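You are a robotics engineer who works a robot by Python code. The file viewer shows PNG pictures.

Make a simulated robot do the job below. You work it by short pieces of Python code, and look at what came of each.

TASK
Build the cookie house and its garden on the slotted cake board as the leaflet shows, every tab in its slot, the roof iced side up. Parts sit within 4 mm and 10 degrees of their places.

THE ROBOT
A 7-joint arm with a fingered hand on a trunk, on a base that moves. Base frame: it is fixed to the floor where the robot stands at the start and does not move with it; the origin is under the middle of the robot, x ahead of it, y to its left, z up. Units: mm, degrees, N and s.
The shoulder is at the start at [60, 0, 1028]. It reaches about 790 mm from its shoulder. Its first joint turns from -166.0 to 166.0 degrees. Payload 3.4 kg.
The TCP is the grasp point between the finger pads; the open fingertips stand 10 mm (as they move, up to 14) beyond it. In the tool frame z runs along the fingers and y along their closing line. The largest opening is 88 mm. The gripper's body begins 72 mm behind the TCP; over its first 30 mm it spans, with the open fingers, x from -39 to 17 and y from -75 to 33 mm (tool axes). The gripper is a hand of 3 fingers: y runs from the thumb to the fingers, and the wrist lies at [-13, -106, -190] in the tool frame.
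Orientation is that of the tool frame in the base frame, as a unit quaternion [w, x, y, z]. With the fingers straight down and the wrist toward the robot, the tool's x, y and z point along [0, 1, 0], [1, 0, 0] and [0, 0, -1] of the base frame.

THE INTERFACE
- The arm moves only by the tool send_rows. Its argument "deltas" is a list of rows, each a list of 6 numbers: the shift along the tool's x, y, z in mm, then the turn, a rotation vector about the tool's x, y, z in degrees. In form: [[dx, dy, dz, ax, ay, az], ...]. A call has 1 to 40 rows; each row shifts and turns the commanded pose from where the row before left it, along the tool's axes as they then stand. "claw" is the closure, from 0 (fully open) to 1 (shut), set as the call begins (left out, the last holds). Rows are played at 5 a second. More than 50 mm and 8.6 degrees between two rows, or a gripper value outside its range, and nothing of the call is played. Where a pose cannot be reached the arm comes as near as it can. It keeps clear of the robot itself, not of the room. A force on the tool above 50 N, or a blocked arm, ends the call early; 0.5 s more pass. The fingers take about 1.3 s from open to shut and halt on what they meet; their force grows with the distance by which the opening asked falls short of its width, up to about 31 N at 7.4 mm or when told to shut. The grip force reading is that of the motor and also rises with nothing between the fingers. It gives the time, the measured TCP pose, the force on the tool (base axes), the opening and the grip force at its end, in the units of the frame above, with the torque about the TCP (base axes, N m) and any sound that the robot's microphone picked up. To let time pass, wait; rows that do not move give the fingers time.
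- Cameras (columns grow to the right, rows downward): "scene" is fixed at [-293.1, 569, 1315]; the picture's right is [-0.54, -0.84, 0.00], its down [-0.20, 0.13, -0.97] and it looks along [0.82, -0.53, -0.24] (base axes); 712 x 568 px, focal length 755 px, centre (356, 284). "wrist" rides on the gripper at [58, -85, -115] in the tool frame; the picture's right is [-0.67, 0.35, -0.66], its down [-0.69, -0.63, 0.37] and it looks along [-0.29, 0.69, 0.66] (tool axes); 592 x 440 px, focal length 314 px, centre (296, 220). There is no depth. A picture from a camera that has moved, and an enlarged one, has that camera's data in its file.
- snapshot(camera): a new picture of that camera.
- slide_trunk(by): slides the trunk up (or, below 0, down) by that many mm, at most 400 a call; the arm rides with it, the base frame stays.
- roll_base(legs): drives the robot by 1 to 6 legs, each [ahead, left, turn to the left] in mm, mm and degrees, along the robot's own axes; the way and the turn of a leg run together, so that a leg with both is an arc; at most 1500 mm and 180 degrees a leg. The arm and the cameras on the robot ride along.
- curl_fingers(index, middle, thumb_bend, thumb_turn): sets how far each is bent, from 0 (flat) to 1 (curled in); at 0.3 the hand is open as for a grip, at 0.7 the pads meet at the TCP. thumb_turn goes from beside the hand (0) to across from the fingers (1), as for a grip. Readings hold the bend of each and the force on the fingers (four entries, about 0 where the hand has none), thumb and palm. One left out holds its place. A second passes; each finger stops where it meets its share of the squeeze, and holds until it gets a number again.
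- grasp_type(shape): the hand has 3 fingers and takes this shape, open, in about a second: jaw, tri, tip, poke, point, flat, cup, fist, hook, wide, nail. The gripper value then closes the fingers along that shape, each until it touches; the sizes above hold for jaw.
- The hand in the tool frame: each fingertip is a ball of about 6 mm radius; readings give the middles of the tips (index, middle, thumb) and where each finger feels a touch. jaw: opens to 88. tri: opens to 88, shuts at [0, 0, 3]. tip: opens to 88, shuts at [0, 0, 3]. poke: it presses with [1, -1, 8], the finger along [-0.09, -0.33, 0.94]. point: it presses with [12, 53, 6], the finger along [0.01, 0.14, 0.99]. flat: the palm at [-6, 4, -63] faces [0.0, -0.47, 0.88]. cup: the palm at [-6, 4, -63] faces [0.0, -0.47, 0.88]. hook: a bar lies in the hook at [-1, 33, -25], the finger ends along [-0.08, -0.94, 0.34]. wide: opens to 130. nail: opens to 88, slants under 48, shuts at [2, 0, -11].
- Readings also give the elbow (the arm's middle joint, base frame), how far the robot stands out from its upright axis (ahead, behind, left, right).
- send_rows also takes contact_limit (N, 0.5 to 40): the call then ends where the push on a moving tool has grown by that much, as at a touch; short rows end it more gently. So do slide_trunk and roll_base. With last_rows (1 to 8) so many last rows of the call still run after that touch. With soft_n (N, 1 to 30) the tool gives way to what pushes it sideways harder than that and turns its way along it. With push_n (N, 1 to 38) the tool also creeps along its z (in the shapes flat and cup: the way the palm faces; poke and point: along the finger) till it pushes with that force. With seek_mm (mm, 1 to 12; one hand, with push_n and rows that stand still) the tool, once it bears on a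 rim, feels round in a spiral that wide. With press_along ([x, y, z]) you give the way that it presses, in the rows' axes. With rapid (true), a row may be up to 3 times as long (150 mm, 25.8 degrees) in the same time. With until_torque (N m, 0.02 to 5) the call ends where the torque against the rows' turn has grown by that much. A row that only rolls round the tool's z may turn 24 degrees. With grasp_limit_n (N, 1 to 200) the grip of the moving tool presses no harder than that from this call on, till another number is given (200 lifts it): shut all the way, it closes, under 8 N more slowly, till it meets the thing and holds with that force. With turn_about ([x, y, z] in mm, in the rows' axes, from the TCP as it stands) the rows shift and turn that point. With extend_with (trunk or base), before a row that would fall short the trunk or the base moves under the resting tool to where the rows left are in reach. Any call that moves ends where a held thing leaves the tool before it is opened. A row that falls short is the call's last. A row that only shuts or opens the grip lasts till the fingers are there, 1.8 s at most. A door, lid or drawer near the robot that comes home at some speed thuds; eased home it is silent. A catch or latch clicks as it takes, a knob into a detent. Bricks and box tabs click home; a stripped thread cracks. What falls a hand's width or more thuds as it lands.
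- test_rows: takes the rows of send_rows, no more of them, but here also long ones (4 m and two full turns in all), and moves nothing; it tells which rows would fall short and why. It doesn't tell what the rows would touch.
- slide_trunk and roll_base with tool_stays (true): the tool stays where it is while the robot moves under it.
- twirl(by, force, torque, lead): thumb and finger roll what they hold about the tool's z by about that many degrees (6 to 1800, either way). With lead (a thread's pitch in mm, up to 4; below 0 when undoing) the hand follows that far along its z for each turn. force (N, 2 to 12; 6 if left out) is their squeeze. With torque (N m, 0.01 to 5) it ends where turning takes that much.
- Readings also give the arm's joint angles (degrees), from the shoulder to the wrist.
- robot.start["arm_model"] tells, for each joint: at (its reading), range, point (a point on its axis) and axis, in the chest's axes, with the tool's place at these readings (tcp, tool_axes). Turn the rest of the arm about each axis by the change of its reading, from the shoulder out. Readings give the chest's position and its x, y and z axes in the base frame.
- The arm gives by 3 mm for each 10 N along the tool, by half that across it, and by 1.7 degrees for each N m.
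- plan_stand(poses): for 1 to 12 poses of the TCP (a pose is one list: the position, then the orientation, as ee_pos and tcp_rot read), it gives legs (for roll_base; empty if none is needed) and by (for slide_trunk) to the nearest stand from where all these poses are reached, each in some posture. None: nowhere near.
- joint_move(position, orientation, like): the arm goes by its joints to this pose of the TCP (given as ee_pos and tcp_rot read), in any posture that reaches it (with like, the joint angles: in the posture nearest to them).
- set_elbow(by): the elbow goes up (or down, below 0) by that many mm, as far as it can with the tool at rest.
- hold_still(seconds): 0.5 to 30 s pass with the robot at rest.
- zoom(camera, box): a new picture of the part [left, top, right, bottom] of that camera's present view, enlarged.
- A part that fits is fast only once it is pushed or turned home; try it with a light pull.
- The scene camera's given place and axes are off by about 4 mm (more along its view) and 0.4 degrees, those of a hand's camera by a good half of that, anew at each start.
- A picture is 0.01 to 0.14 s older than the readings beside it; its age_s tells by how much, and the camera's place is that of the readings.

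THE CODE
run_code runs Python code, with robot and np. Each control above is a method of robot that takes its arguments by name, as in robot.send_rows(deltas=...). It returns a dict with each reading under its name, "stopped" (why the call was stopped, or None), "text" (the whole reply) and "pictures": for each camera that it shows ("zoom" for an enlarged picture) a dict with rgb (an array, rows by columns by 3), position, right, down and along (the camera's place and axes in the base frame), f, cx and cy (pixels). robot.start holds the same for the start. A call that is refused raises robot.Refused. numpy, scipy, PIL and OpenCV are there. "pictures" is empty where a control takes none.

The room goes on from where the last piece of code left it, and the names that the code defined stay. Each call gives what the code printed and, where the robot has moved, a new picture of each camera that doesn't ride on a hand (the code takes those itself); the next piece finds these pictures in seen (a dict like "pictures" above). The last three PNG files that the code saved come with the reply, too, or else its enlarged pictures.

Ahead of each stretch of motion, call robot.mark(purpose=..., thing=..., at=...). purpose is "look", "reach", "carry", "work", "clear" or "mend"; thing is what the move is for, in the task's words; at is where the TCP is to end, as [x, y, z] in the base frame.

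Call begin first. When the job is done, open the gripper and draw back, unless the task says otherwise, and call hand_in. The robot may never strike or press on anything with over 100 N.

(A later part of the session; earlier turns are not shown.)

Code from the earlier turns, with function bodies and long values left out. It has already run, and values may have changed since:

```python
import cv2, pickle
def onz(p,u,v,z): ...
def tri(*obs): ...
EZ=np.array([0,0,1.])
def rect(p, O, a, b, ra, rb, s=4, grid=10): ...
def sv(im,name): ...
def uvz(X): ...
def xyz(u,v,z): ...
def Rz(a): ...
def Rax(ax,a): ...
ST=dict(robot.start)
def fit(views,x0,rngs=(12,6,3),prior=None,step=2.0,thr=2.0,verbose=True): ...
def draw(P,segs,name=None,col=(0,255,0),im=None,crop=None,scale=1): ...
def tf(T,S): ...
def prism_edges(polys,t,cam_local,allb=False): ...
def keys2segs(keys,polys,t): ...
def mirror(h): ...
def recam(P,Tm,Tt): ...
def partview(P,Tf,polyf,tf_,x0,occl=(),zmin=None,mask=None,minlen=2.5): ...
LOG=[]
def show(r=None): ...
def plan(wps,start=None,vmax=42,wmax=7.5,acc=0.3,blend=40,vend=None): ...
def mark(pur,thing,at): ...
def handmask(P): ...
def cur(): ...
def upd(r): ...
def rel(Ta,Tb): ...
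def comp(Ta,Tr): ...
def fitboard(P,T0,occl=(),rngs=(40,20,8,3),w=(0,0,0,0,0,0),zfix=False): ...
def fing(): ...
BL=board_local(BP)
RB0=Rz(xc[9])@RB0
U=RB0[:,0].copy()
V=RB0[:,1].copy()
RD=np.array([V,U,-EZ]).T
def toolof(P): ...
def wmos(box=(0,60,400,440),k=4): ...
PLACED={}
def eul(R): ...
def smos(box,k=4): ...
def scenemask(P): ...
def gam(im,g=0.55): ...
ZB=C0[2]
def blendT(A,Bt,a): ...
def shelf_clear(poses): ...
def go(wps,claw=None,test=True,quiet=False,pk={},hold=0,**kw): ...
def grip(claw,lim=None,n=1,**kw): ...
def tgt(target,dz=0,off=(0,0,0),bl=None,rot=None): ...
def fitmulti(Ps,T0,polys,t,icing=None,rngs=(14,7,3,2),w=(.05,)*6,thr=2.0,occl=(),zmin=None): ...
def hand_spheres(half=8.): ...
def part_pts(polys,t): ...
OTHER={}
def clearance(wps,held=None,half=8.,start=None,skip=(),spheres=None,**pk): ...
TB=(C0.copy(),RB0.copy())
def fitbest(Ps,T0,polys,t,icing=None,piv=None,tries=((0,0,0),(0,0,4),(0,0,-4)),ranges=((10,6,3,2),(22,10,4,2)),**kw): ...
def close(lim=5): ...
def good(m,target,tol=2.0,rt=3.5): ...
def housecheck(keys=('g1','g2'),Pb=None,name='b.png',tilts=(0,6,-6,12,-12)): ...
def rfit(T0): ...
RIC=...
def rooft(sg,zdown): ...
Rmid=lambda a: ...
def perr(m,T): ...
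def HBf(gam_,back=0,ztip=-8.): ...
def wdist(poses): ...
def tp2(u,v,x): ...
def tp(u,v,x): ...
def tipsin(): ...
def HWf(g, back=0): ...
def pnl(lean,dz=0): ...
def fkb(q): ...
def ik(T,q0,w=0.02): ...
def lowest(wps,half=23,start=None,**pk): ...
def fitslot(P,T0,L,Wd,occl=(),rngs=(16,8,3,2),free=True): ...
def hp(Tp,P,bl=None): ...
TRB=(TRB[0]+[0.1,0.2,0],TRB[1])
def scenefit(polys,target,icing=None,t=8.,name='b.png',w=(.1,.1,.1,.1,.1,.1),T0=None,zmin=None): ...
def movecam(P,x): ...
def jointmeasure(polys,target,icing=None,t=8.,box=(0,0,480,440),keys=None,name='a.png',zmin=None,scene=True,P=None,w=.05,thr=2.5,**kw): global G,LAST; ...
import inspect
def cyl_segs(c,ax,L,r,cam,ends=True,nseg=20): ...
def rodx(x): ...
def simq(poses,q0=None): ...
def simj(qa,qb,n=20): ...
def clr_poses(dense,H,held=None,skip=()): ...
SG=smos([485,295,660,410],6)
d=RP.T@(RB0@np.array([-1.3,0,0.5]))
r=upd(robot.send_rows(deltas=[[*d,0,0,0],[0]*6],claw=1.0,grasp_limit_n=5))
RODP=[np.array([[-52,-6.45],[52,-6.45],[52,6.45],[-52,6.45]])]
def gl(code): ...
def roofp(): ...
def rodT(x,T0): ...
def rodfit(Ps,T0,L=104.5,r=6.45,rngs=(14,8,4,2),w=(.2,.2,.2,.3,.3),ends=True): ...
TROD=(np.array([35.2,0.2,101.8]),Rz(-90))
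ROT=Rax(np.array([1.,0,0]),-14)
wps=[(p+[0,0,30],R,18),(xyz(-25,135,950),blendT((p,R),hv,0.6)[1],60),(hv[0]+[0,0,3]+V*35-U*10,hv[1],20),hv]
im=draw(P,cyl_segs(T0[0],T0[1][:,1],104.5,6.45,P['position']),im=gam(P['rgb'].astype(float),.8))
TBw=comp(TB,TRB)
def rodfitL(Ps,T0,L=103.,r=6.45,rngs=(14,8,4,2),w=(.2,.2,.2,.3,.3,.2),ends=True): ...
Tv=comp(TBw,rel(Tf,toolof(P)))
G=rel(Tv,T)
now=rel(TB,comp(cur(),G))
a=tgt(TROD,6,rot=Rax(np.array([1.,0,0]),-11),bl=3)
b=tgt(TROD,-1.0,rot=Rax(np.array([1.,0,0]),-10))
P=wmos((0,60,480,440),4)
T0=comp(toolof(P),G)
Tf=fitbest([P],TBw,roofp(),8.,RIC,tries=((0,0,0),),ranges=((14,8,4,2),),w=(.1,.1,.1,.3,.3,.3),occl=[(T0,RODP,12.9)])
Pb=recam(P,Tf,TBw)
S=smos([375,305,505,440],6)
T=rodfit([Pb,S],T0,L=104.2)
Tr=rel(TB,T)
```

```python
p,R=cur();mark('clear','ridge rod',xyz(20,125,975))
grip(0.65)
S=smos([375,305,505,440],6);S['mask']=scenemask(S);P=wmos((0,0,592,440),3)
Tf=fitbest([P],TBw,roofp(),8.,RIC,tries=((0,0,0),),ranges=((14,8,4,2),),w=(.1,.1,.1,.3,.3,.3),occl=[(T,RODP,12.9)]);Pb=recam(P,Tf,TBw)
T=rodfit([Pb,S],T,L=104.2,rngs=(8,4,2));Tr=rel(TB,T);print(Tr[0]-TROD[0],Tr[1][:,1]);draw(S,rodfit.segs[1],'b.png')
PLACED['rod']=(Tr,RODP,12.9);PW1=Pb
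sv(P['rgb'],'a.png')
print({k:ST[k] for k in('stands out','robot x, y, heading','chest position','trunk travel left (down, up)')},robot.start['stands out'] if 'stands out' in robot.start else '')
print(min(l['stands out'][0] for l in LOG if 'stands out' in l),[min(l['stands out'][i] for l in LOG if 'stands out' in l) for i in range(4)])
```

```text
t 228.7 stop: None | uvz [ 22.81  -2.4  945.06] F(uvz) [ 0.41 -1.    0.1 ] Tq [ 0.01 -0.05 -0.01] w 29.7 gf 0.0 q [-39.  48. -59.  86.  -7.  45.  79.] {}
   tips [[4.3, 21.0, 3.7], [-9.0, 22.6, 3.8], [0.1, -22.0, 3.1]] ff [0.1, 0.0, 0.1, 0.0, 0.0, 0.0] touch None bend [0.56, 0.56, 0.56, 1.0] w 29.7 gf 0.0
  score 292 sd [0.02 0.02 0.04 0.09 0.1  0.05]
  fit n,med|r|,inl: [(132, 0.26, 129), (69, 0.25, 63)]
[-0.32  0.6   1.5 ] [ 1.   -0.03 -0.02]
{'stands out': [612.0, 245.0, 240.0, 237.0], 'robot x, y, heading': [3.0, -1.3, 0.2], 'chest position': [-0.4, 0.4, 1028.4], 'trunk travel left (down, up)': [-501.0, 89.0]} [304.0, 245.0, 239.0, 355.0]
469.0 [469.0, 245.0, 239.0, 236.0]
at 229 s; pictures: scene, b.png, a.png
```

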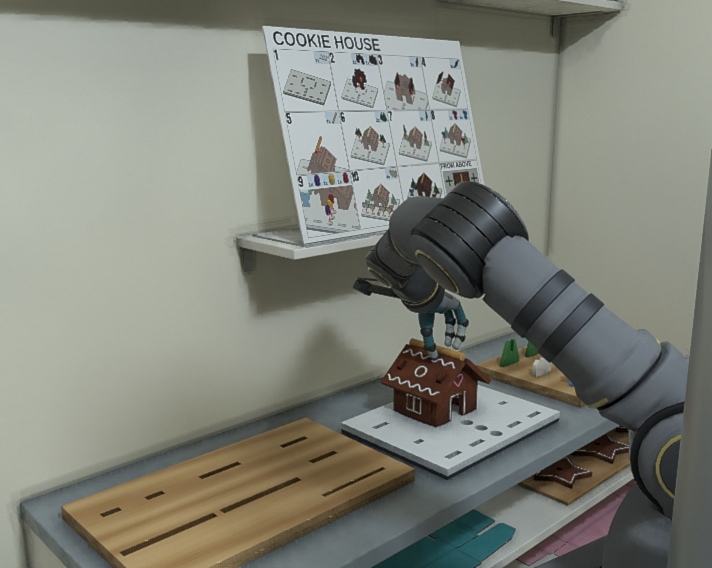

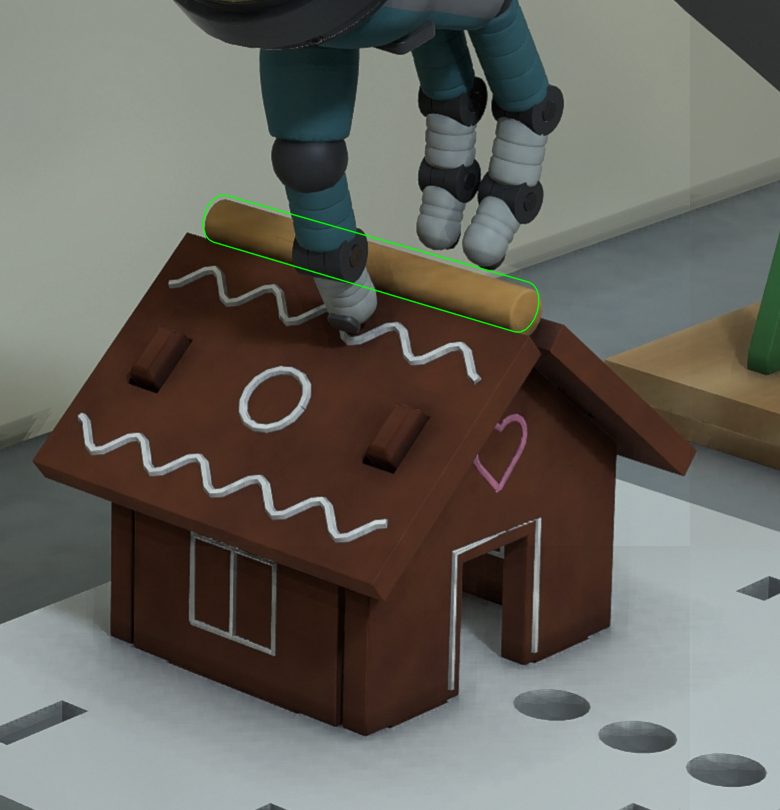

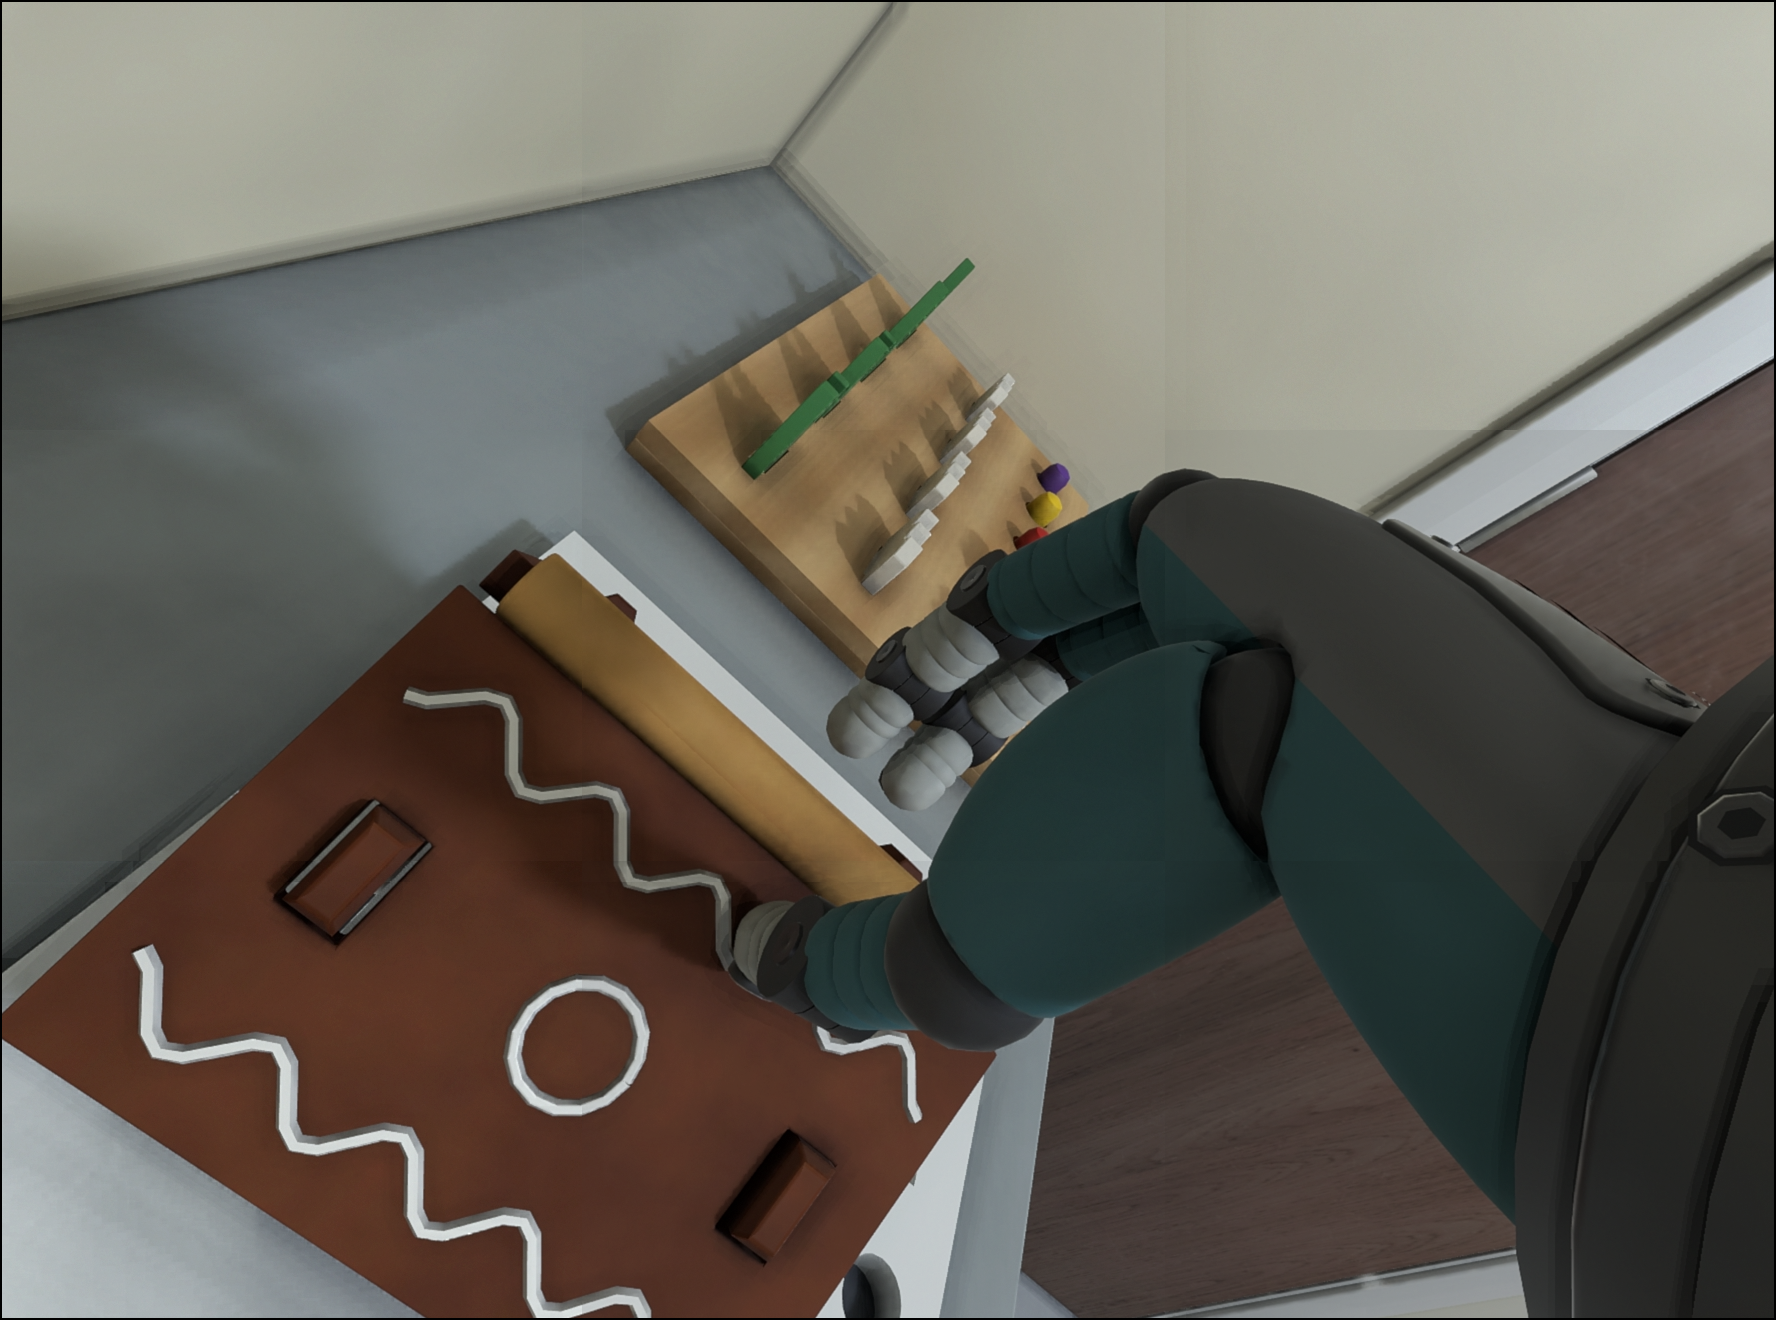

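```python
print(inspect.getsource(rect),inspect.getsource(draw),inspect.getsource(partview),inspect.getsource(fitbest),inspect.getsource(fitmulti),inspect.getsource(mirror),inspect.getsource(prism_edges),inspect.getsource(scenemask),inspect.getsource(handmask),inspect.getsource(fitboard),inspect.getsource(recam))
X,e=tri((PW1,773,163),(SG,345,165));print('corner',uvz(X),e)
X,e=tri((PW1,877,275),(SG,525,203));print('rack far back corner',uvz(X),e)
for nm,(a,b) in dict(front_near=(578,617),tb1=(107,433),tb2=(258,374),f1=(305,491),f2=(455,428),f3=(594,369),f4=(722,313),blue=(527,549),red=(655,490)).items(): print(nm,uvz(onz(SG,a,b,ZB)))
for nm,(a,b) in dict(back_near=(649,420),tb1_front=(755,479),tb1_back=(741,467),f1_front=(874,596)).items(): print(nm,uvz(onz(PW1,a,b,ZB)))
```

```text
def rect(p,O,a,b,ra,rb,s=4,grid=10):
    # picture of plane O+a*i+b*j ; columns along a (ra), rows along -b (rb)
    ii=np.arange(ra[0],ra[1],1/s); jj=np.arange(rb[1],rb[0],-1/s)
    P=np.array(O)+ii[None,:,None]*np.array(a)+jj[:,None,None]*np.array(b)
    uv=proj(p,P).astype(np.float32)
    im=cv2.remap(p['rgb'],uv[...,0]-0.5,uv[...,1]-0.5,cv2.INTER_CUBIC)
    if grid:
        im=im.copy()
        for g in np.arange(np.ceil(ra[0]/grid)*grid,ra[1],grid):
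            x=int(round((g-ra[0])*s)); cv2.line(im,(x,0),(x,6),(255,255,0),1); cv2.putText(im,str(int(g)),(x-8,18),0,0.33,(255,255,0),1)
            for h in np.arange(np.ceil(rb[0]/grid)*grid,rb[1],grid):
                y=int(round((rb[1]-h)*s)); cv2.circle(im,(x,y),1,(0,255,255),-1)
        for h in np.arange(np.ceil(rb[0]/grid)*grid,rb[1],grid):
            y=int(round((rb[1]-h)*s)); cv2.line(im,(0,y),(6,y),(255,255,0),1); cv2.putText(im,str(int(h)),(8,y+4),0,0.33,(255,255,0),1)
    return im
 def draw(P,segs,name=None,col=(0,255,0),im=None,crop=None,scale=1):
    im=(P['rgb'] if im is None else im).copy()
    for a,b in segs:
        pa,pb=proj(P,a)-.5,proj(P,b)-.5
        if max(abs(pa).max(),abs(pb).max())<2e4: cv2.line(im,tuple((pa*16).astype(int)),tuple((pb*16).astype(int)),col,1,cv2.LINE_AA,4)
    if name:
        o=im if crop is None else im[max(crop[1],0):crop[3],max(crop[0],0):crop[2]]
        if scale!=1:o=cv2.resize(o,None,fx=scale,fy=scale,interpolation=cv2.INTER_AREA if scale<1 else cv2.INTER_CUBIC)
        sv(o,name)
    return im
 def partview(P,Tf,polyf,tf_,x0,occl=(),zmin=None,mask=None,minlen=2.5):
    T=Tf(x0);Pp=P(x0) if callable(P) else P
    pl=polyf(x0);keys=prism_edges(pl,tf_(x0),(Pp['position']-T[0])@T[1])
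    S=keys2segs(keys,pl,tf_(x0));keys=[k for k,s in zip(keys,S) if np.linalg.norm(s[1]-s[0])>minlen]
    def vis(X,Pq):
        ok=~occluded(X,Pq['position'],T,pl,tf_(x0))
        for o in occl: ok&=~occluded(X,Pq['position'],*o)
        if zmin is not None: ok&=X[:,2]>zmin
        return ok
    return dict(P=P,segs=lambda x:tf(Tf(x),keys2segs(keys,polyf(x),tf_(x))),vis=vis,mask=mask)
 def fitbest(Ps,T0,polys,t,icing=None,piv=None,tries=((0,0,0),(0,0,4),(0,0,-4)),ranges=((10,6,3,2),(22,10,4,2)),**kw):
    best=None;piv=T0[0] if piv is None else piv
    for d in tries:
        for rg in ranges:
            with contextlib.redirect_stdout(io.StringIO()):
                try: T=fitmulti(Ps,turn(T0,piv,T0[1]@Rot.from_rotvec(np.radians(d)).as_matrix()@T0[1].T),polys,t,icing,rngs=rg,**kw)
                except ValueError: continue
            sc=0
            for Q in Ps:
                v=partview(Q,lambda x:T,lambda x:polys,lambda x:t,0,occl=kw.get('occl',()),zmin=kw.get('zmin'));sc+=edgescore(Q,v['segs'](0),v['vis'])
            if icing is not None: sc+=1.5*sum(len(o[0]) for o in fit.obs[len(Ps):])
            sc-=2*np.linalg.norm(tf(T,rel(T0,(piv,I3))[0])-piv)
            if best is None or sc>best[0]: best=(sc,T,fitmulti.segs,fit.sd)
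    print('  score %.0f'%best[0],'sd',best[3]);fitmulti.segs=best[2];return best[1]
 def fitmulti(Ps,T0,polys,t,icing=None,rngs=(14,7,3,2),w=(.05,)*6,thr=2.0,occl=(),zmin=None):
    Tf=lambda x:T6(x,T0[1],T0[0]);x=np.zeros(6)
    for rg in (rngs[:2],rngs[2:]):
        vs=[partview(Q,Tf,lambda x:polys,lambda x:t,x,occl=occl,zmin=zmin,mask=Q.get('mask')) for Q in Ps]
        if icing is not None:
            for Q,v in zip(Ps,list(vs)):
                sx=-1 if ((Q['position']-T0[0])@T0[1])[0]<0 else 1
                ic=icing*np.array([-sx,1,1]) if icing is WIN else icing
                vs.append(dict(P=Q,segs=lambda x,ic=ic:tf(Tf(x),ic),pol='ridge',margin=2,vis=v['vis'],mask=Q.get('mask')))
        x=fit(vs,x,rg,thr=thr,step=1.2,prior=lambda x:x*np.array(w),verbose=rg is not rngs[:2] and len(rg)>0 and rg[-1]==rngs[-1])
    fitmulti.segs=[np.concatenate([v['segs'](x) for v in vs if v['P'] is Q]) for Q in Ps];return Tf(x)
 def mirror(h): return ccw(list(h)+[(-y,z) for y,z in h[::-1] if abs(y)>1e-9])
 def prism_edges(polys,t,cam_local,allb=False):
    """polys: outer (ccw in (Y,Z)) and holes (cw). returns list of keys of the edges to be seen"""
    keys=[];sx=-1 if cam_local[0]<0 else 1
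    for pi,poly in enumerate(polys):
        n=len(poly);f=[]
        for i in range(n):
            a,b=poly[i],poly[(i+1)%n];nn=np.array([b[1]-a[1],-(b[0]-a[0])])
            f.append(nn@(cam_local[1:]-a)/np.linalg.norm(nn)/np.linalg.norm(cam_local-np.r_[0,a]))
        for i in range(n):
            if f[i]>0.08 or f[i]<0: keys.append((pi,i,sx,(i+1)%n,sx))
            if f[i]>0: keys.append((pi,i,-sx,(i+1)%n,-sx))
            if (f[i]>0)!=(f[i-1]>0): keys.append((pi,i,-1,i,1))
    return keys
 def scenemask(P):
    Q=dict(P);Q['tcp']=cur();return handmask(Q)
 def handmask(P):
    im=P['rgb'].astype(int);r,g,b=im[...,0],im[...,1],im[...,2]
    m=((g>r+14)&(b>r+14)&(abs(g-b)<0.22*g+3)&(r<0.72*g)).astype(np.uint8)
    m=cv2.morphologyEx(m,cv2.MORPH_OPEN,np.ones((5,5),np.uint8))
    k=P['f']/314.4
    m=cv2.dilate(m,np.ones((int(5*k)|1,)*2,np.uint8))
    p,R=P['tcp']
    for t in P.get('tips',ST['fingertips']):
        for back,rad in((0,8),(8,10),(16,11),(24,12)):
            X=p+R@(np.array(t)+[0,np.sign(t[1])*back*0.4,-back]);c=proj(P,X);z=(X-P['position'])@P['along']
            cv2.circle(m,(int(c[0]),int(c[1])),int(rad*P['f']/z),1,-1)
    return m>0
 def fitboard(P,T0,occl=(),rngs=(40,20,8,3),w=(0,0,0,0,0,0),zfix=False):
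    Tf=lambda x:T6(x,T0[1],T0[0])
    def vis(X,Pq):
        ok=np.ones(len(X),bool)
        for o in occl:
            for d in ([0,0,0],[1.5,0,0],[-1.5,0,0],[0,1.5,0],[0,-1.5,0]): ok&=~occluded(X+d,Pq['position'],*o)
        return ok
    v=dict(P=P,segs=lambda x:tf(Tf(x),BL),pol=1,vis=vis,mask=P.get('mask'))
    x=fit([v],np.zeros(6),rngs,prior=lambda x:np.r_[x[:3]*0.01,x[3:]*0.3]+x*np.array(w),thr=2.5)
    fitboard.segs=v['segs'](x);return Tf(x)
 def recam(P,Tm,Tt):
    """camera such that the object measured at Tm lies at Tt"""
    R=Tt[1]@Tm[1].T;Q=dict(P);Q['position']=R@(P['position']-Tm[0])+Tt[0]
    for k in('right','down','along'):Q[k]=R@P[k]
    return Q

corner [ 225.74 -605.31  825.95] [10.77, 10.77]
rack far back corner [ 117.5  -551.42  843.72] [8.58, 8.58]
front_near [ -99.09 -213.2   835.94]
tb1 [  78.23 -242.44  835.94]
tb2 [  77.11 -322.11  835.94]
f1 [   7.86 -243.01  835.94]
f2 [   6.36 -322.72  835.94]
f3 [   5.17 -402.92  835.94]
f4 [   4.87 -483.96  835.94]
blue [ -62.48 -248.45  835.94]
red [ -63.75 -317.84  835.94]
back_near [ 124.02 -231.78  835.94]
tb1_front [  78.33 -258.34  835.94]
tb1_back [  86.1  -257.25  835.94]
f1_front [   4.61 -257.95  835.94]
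at 229 s; pictures: none, as the robot has not moved
```

```python
PW1=P
X,e=tri((PW1,773,163),(SG,345,165));print('corner',uvz(X),e)
X,e=tri((PW1,877,275),(SG,525,203));print('rack far back corner',uvz(X),e)
for nm,a,b in (('tb1',(755,479),(107,433)),('f1',(874,596),(305,491)),('tt2 apex',(972,264),(575,79)),('tt1 apex',(944,287),(445,124))):
    X,e=tri((PW1,*a),(SG,*b));print(nm,uvz(X),e)
Q=dict(SG);ims=[]
for u0,vr in((76.5,(-550,-225)),(5.5,(-550,-225)),(-63,(-550,-225))):
    ims.append(rect(SG,xyz(u0,0,ZB),-V,EZ,(225,550),(-10,95 if u0>50 else 60),s=5))
sv(np.vstack(ims),'a.png')
```

```text
corner [ 222.73 -600.34  817.81] [1.33, 1.33]
rack far back corner [ 115.47 -547.22  836.55] [0.39, 0.39]
tb1 [  76.45 -240.13  837.31] [0.35, 0.35]
f1 [   6.14 -240.53  837.39] [0.35, 0.35]
tt2 apex [  75.35 -504.21  898.53] [0.08, 0.08]
tt1 apex [  77.07 -425.02  898.12] [0.09, 0.09]
at 229 s; pictures: a.png
```

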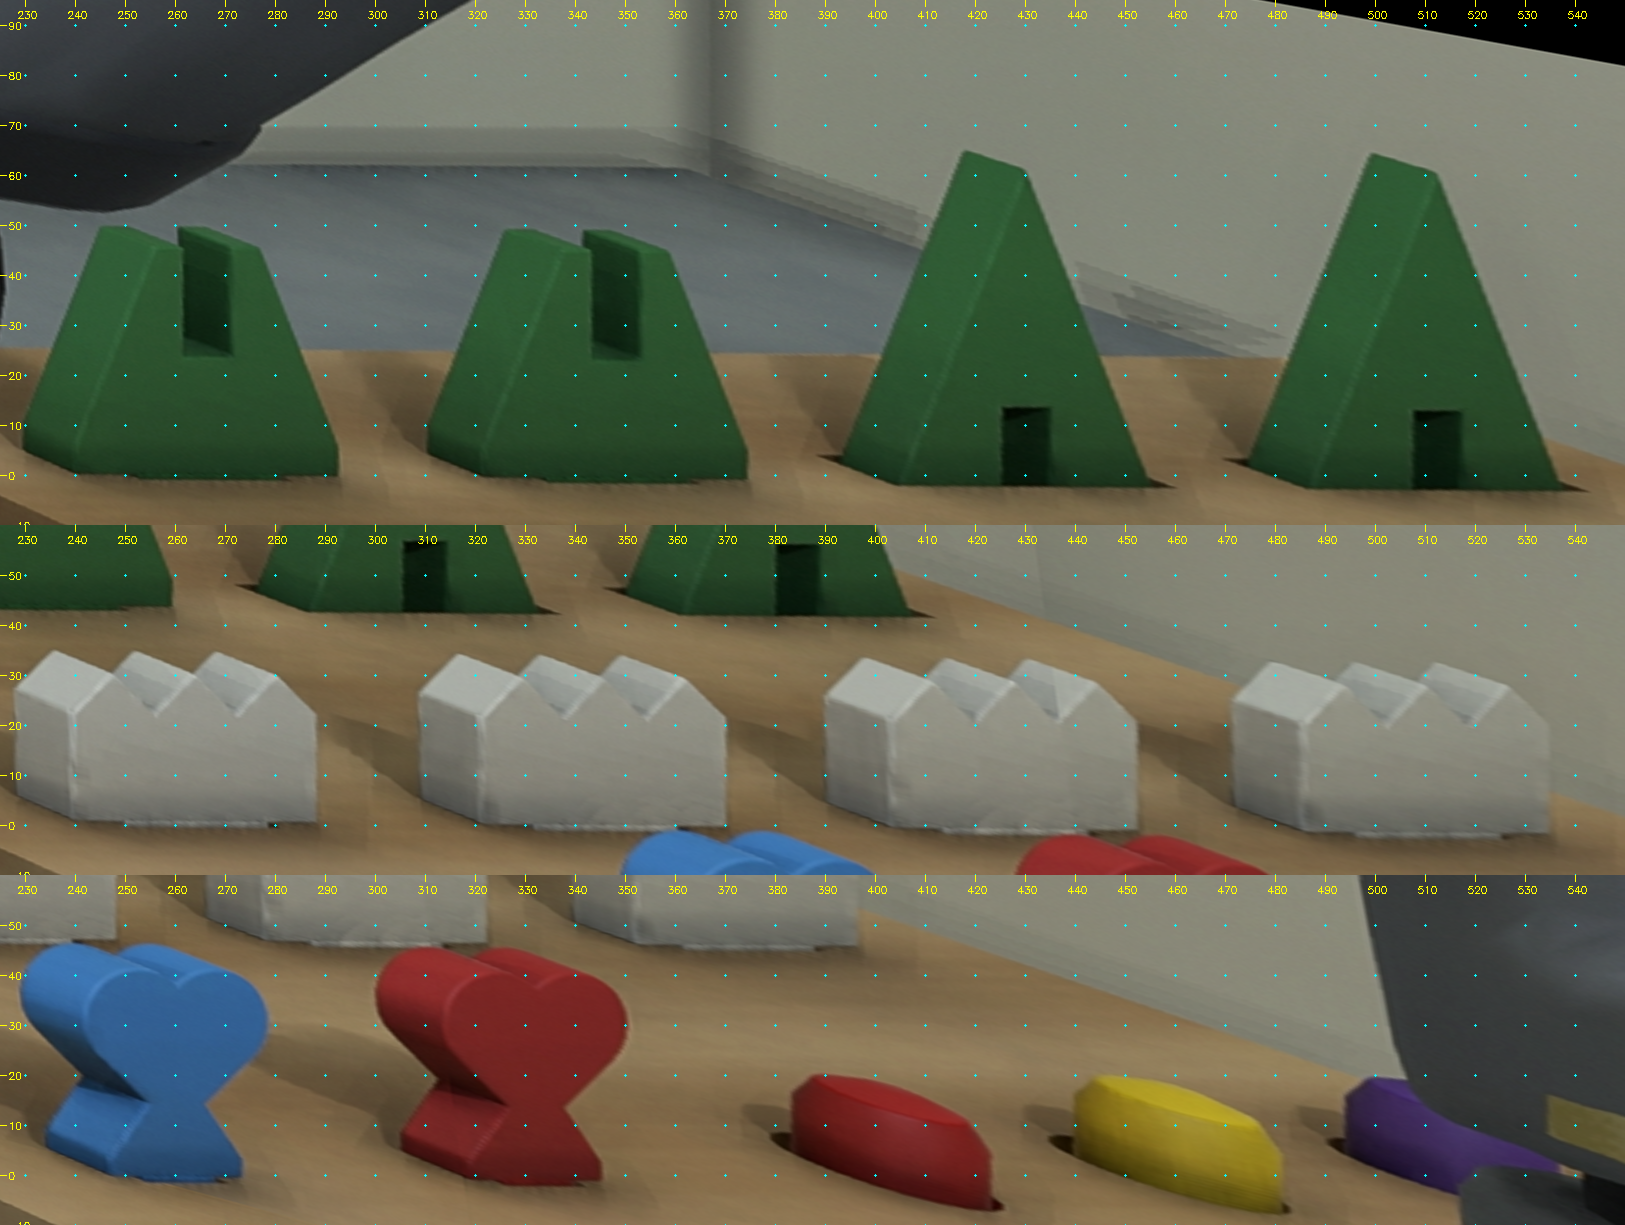

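```python
def tabp(hw): return [(0,-9),(hw-2,-9),(hw,-6.5),(hw,0)]
def treeb(a=(26,5,11,45,4.8,23.5)): return [mirror(tabp(14)+[(a[0],0),(a[0],a[1]),(a[2],a[3]),(a[4],a[3]),(a[4],a[5]),(0,a[5])])]
def treet(a=(27,5,72,4.8,24.5)): return [mirror([(0,a[4]),(a[3],a[4]),(a[3],0),(a[0],0),(a[0],a[1]),(0,a[2])])]
def fence(a=(24,22,30)): return [mirror(tabp(14)+[(a[0],0),(a[0],a[1]),(a[0]*2/3,a[2]),(a[0]/3,a[1]),(0,a[2])])]
def figp(a=(12,3,5.3,15,7,30.5,11)):
    c=np.array([a[4],a[5]]);arc=[tuple(c+a[6]*np.array([np.cos(t),np.sin(t)])) for t in np.linspace(np.radians(-45),np.arccos(-a[4]/a[6]),9)]
    arc[-1]=(0,arc[-1][1])
    return [mirror(tabp(7)+[(a[0],0),(a[0],a[1]),(a[2],a[3])]+arc)]
RR=Rz(-0.55)
RACK=dict(tb1=(80.4,-266,.5,treeb()),tb2=(79.6,-345.5,.5,treeb()),tt1=(79.8,-425,-9,treet()),tt2=(79,-504.3,-9,treet()),f1=(10,-264.5,.5,fence()),f2=(9.3,-344,.5,fence()),f3=(8.6,-423.5,.5,fence()),f4=(8,-503,.5,fence()),blue=(-60,-259,.5,figp()),red=(-60.6,-328,.5,figp()))
ims=[SG['rgb'],gam(PW1['rgb'].astype(float),.8)]
for k,(a,b,c,pl) in RACK.items():
    T0=comp(TB,(np.array([a,b,c]),RR));x=np.zeros(3)
    oc=[(comp(TB,(np.array(v[:3],float),RR)),v[3],8.) for kk,v in RACK.items() if kk!=k]
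    Tf=lambda x:(T0[0]+RB0@x,T0[1])
    Ps=[SG]+([PW1] if k not in('blue','red') else [])
    vs=[partview(Q,Tf,lambda x:pl,lambda x:8.,x,occl=oc,zmin=ZB+2,mask=Q.get('mask')) for Q in Ps]
    x=fit(vs,x,(8,5,3),step=1.,prior=lambda x:x*np.array([.1,.1,3]),verbose=False)
    Tr=rel(TB,Tf(x));OTHER[k]=(Tr,pl,8.);print(k,Tr[0])
    for i,(Q,v) in enumerate(zip(Ps,vs)): ims[i]=draw(Q,v['segs'](x),im=ims[i],col=(255,0,255))
sv(ims[0],'a.png');sv(cv2.resize(ims[1][220:640,700:1120],None,fx=2,fy=2),'b.png')
R90=Rz(90)
def Rw(Rb): return RB0@Rb@RB0.T
PO=[(xyz(80,-266,856),RD),(xyz(80,-345,856),RD),(xyz(80,-504,876),Rax(U,-15)@RD),(xyz(80,-504,930),Rax(U,-15)@RD),(xyz(-60,-259,868),RD),(xyz(-60,-328,868),RD),(xyz(10,-264,855),RD),(xyz(8,-503,855),Rax(U,-8)@RD),(xyz(-61,-510,850),RD),(xyz(-61,-400,850),RD),
 (xyz(55,102,856),RD),(xyz(55,102,900),RD),(xyz(55,-102,856),RD),(xyz(55,102,945),Rw(R90)@Rax(U,-15)@RD),(xyz(55,-102,890),Rw(R90)@Rax(U,-15)@RD),(xyz(-22,102,868),RD),(xyz(-22,-102,868),RD),(xyz(-83,-99,855),RD),(xyz(-83,-46,855),RD),(xyz(-83,99,855),RD),(xyz(-29,0,850),Rw(R90)@Rax(U,-25)@RD),(xyz(-83,0,850),RD)]
Wp=np.array([uvz(a+b@[-13,-106,-190]) for a,b in PO]);print(Wp.round(0))
for su in(-440,-455,-470,-485):
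  for sv_ in(-130,-170,-210):
    print(su,sv_,[(z,np.linalg.norm(Wp-[su,sv_,z],axis=1).min().round(),np.linalg.norm(Wp-[su,sv_,z],axis=1).max().round()) for z in(1028,950)])
```

```text
tb1 [  79.4 -265.4    0.8]
tb2 [  76.68 -342.78    1.6 ]
tt1 [  76.23 -423.34  -10.23]
tt2 [  76.34 -505.18  -10.51]
f1 [   9.81 -264.93   -0.31]
f2 [   8.7  -344.57   -0.11]
f3 [   7.47 -424.6    -0.16]
f4 [   6.41 -504.      0.08]
blue [ -60.09 -258.74    0.4 ]
red [ -60.96 -328.76    0.39]
[[ -26. -279. 1046.]
 [ -26. -358. 1046.]
 [ -26. -467. 1063.]
 [ -26. -467. 1117.]
 [-166. -272. 1058.]
 [-166. -341. 1058.]
 [ -96. -277. 1045.]
 [ -98. -489. 1045.]
 [-167. -523. 1040.]
 [-167. -413. 1040.]
 [ -51.   89. 1046.]
 [ -51.   89. 1090.]
 [ -51. -115. 1046.]
 [  18.   -4. 1132.]
 [  18. -208. 1077.]
 [-128.   89. 1058.]
 [-128. -115. 1058.]
 [-189. -112. 1045.]
 [-189.  -59. 1045.]
 [-189.   86. 1045.]
 [ -98. -106. 1028.]
 [-189.  -13. 1040.]]
-440 -130 [(1028, np.float64(252.0), np.float64(541.0)), (950, np.float64(269.0), np.float64(560.0))]
-440 -170 [(1028, np.float64(258.0), np.float64(517.0)), (950, np.float64(275.0), np.float64(536.0))]
-440 -210 [(1028, np.float64(270.0), np.float64(513.0)), (950, np.float64(286.0), np.float64(534.0))]
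-455 -130 [(1028, np.float64(267.0), np.float64(553.0)), (950, np.float64(283.0), np.float64(571.0))]
-455 -170 [(1028, np.float64(273.0), np.float64(530.0)), (950, np.float64(288.0), np.float64(548.0))]
-455 -210 [(1028, np.float64(284.0), np.float64(527.0)), (950, np.float64(299.0), np.float64(547.0))]
-470 -130 [(1028, np.float64(282.0), np.float64(565.0)), (950, np.float64(297.0), np.float64(582.0))]
-470 -170 [(1028, np.float64(287.0), np.float64(542.0)), (950, np.float64(302.0), np.float64(560.0))]
-470 -210 [(1028, np.float64(298.0), np.float64(540.0)), (950, np.float64(312.0), np.float64(560.0))]
-485 -130 [(1028, np.float64(297.0), np.float64(577.0)), (950, np.float64(311.0), np.float64(594.0))]
-485 -170 [(1028, np.float64(302.0), np.float64(554.0)), (950, np.float64(316.0), np.float64(572.0))]
-485 -210 [(1028, np.float64(312.0), np.float64(554.0)), (950, np.float64(326.0), np.float64(574.0))]
at 229 s; pictures: a.png, b.png
```

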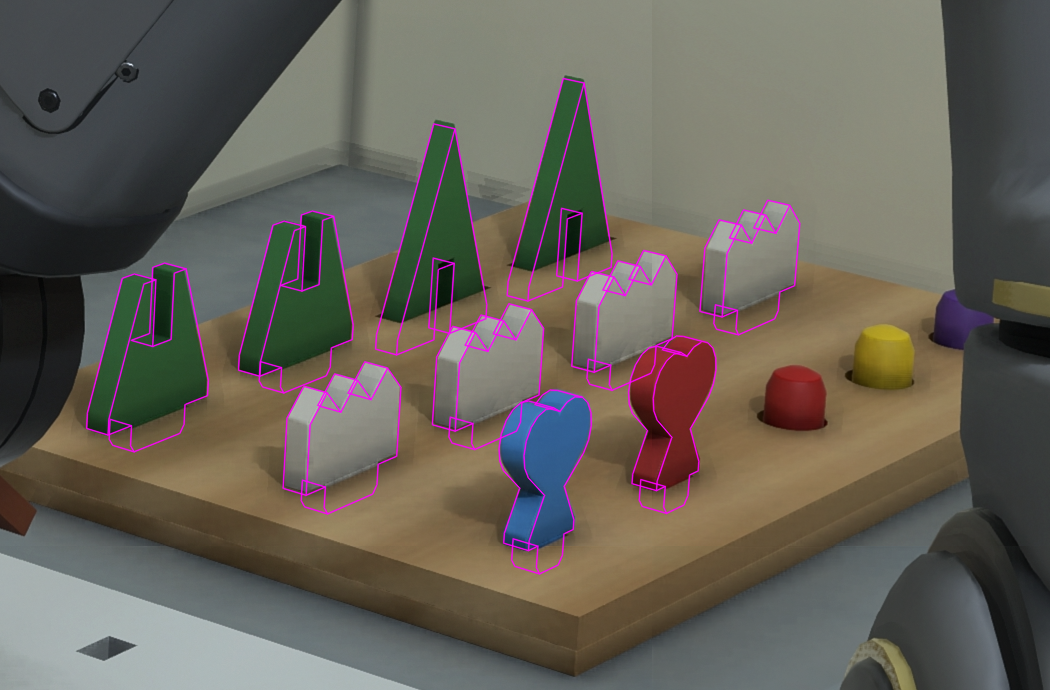

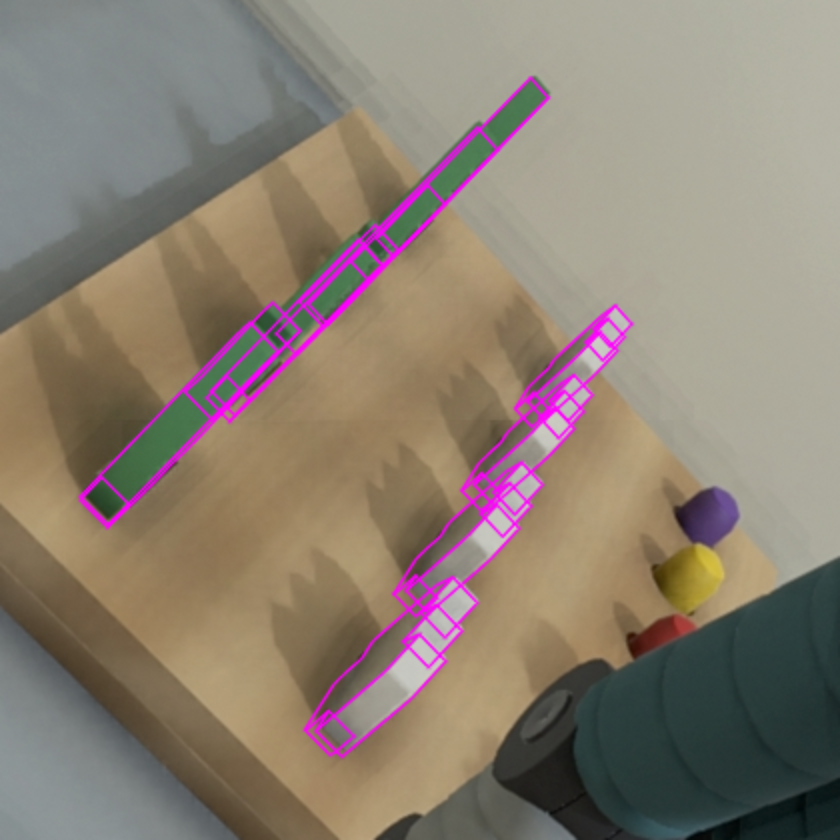

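```python
OTHER['tb2']=((np.array([78.7,-345,.5]),RR),treeb(),8.);OTHER['tt1']=((np.array([77.8,-424.6,-10]),RR),treet(),8.);OTHER['tt2']=((np.array([77,-504.3,-10]),RR),treet(),8.)
p,R=cur();tp=xyz(35,140,980)
wps=[(p-R[:,2]*30,R,16),(xyz(22,60,978),blendT((p,R),(tp,RD),0.4)[1],40),(tp,RD)]
print(simq(plan(wps))[::3].round(0));clearance(wps,half=21)
go(wps)
d=-16.5*U-415*V;print(d)
mark('reach','tree bottom',xyz(79,-265,857))
r=upd(robot.roll_base(legs=[[float(d[0]),float(d[1]),0.]]));show();print(ST['robot x, y, heading'],ST['chest position'],ST['chest axes'],ST['stands out'])
r=robot.snapshot(camera='wrist');sv(r['pictures']['wrist']['rgb'],'a.png')
```

```text
[[-39.  47. -60.  86.  -7.  46.  79.   0.]
 [-42.  43. -61.  88.  -9.  46.  76.   0.]
 [-46.  32. -59.  97. -14.  34.  63.   0.]
 [-42.  21. -50. 104. -14.  26.  43.   0.]
 [-24.  15. -30. 104.   2.  23.   7.   0.]
 [ -9.  15. -15. 101.  23.  29. -28.   0.]]
  clearance (hand,part) {'g1': (23.2, 99.0), 'ra': (14.1, 99.0), 'rb': (4.3, 99.0), 'rod': (3.6, 99.0)} shelf -1 rows 18
Traceback (most recent call last):
  File "code134", line 5, in <module>
    go(wps)
    ~~^^^^^
  File "code45", line 13, in go
    if d<2: raise RuntimeError('shelf %.1f'%d)
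            ^^^^^^^^^^^^^^^^^^^^^^^^^^^^^^^^^^
RuntimeError: shelf -1.3
at 229 s; pictures: none, as the robot has not moved
```

```python
tp=xyz(30,140,978)
wps=[(p+[0,0,20]+V*3-U*8,R,10),(xyz(0,55,972),blendT((p,R),(tp,RD),0.4)[1],40),(tp,RD)]
c=clearance(wps,half=21);poses=plan(wps);print([round(shelf_clear([a])) for a in poses])
assert shelf_clear(poses)>8
go(wps)
d=-16.5*U-415*V;print(d)
mark('reach','tree bottom',xyz(79,-265,857))
r=upd(robot.roll_base(legs=[[float(d[0]),float(d[1]),0.]]));show();print(ST['robot x, y, heading'],ST['chest position'],ST['chest axes'],ST['stands out'])
r=robot.snapshot(camera='wrist');sv(r['pictures']['wrist']['rgb'],'a.png')
```

```text
clearance (hand,part) {'g1': (22.8, 99.0), 'ra': (14.0, 99.0), 'rb': (4.2, 99.0), 'rod': (3.4, 99.0)} shelf 9 rows 18
[20, 10, 9, 11, 17, 27, 40, 51, 60, 62, 60, 56, 51, 46, 40, 36, 33, 32]
t 232.9 stop: None | uvz [ 30.7  140.15 979.05] F(uvz) [-0.37 -0.33 -0.6 ] Tq [0.   0.02 0.  ] w 30.0 gf 0.1 q [ -6.  15. -13. 101.  26.  31. -35.] {}
   rows 18 err [0.7  0.15 1.05] [0.15 0.08 0.16] shelf 9
[  64.82 -410.24   -0.  ]
t 235.7 stop: None | uvz [  11.65 -277.73  978.12] F(uvz) [-0.26  0.25  0.2 ] Tq [ 0.04  0.   -0.01] w 30.0 gf 0.0 q [ -6.  15. -13. 101.  26.  31. -35.] {}
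[63.2, -406.7, -0.9] [64.0, -407.8, 1028.2] [[0.9999, -0.0108, 0.0002], [0.0108, 0.9999, -0.0004], [-0.0002, 0.0004, 1.0]] [607.0, 245.0, 260.0, 258.0]
at 236 s; pictures: scene, a.png
```

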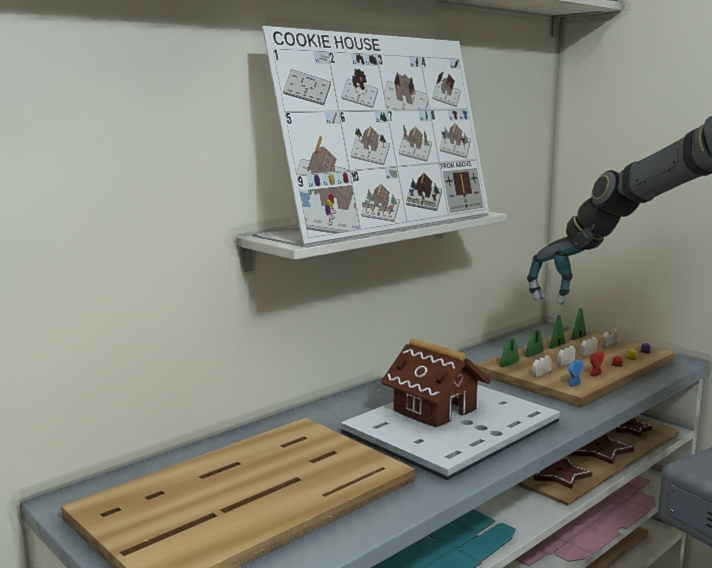

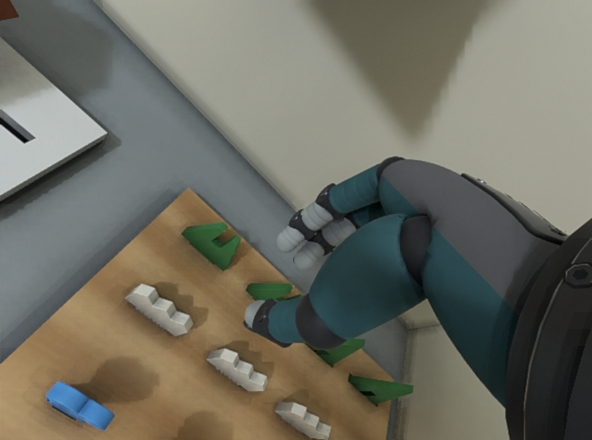

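```python
SH=np.array(ST['chest position'])+np.array(ST['chest axes'])[0]*60;print(uvz(SH))
P=wmos((0,0,440,440),4);PG0=P
im=draw(P,tf(TB,BL),col=(255,0,0),im=gam(P['rgb'].astype(float),.8))
for k,(T,pl,t) in OTHER.items():
    T=comp(TB,T);im=draw(P,tf(T,keys2segs(prism_edges(pl,t,(P['position']-T[0])@T[1]),pl,t)),im=im,col=(255,0,255))
sv(im,'a.png')
SG2=smos([485,295,680,410],6);sv(SG2['rgb'],'b.png')
```

```text
[-470.45 -178.23 1028.21]
at 236 s; pictures: a.png, b.png
```

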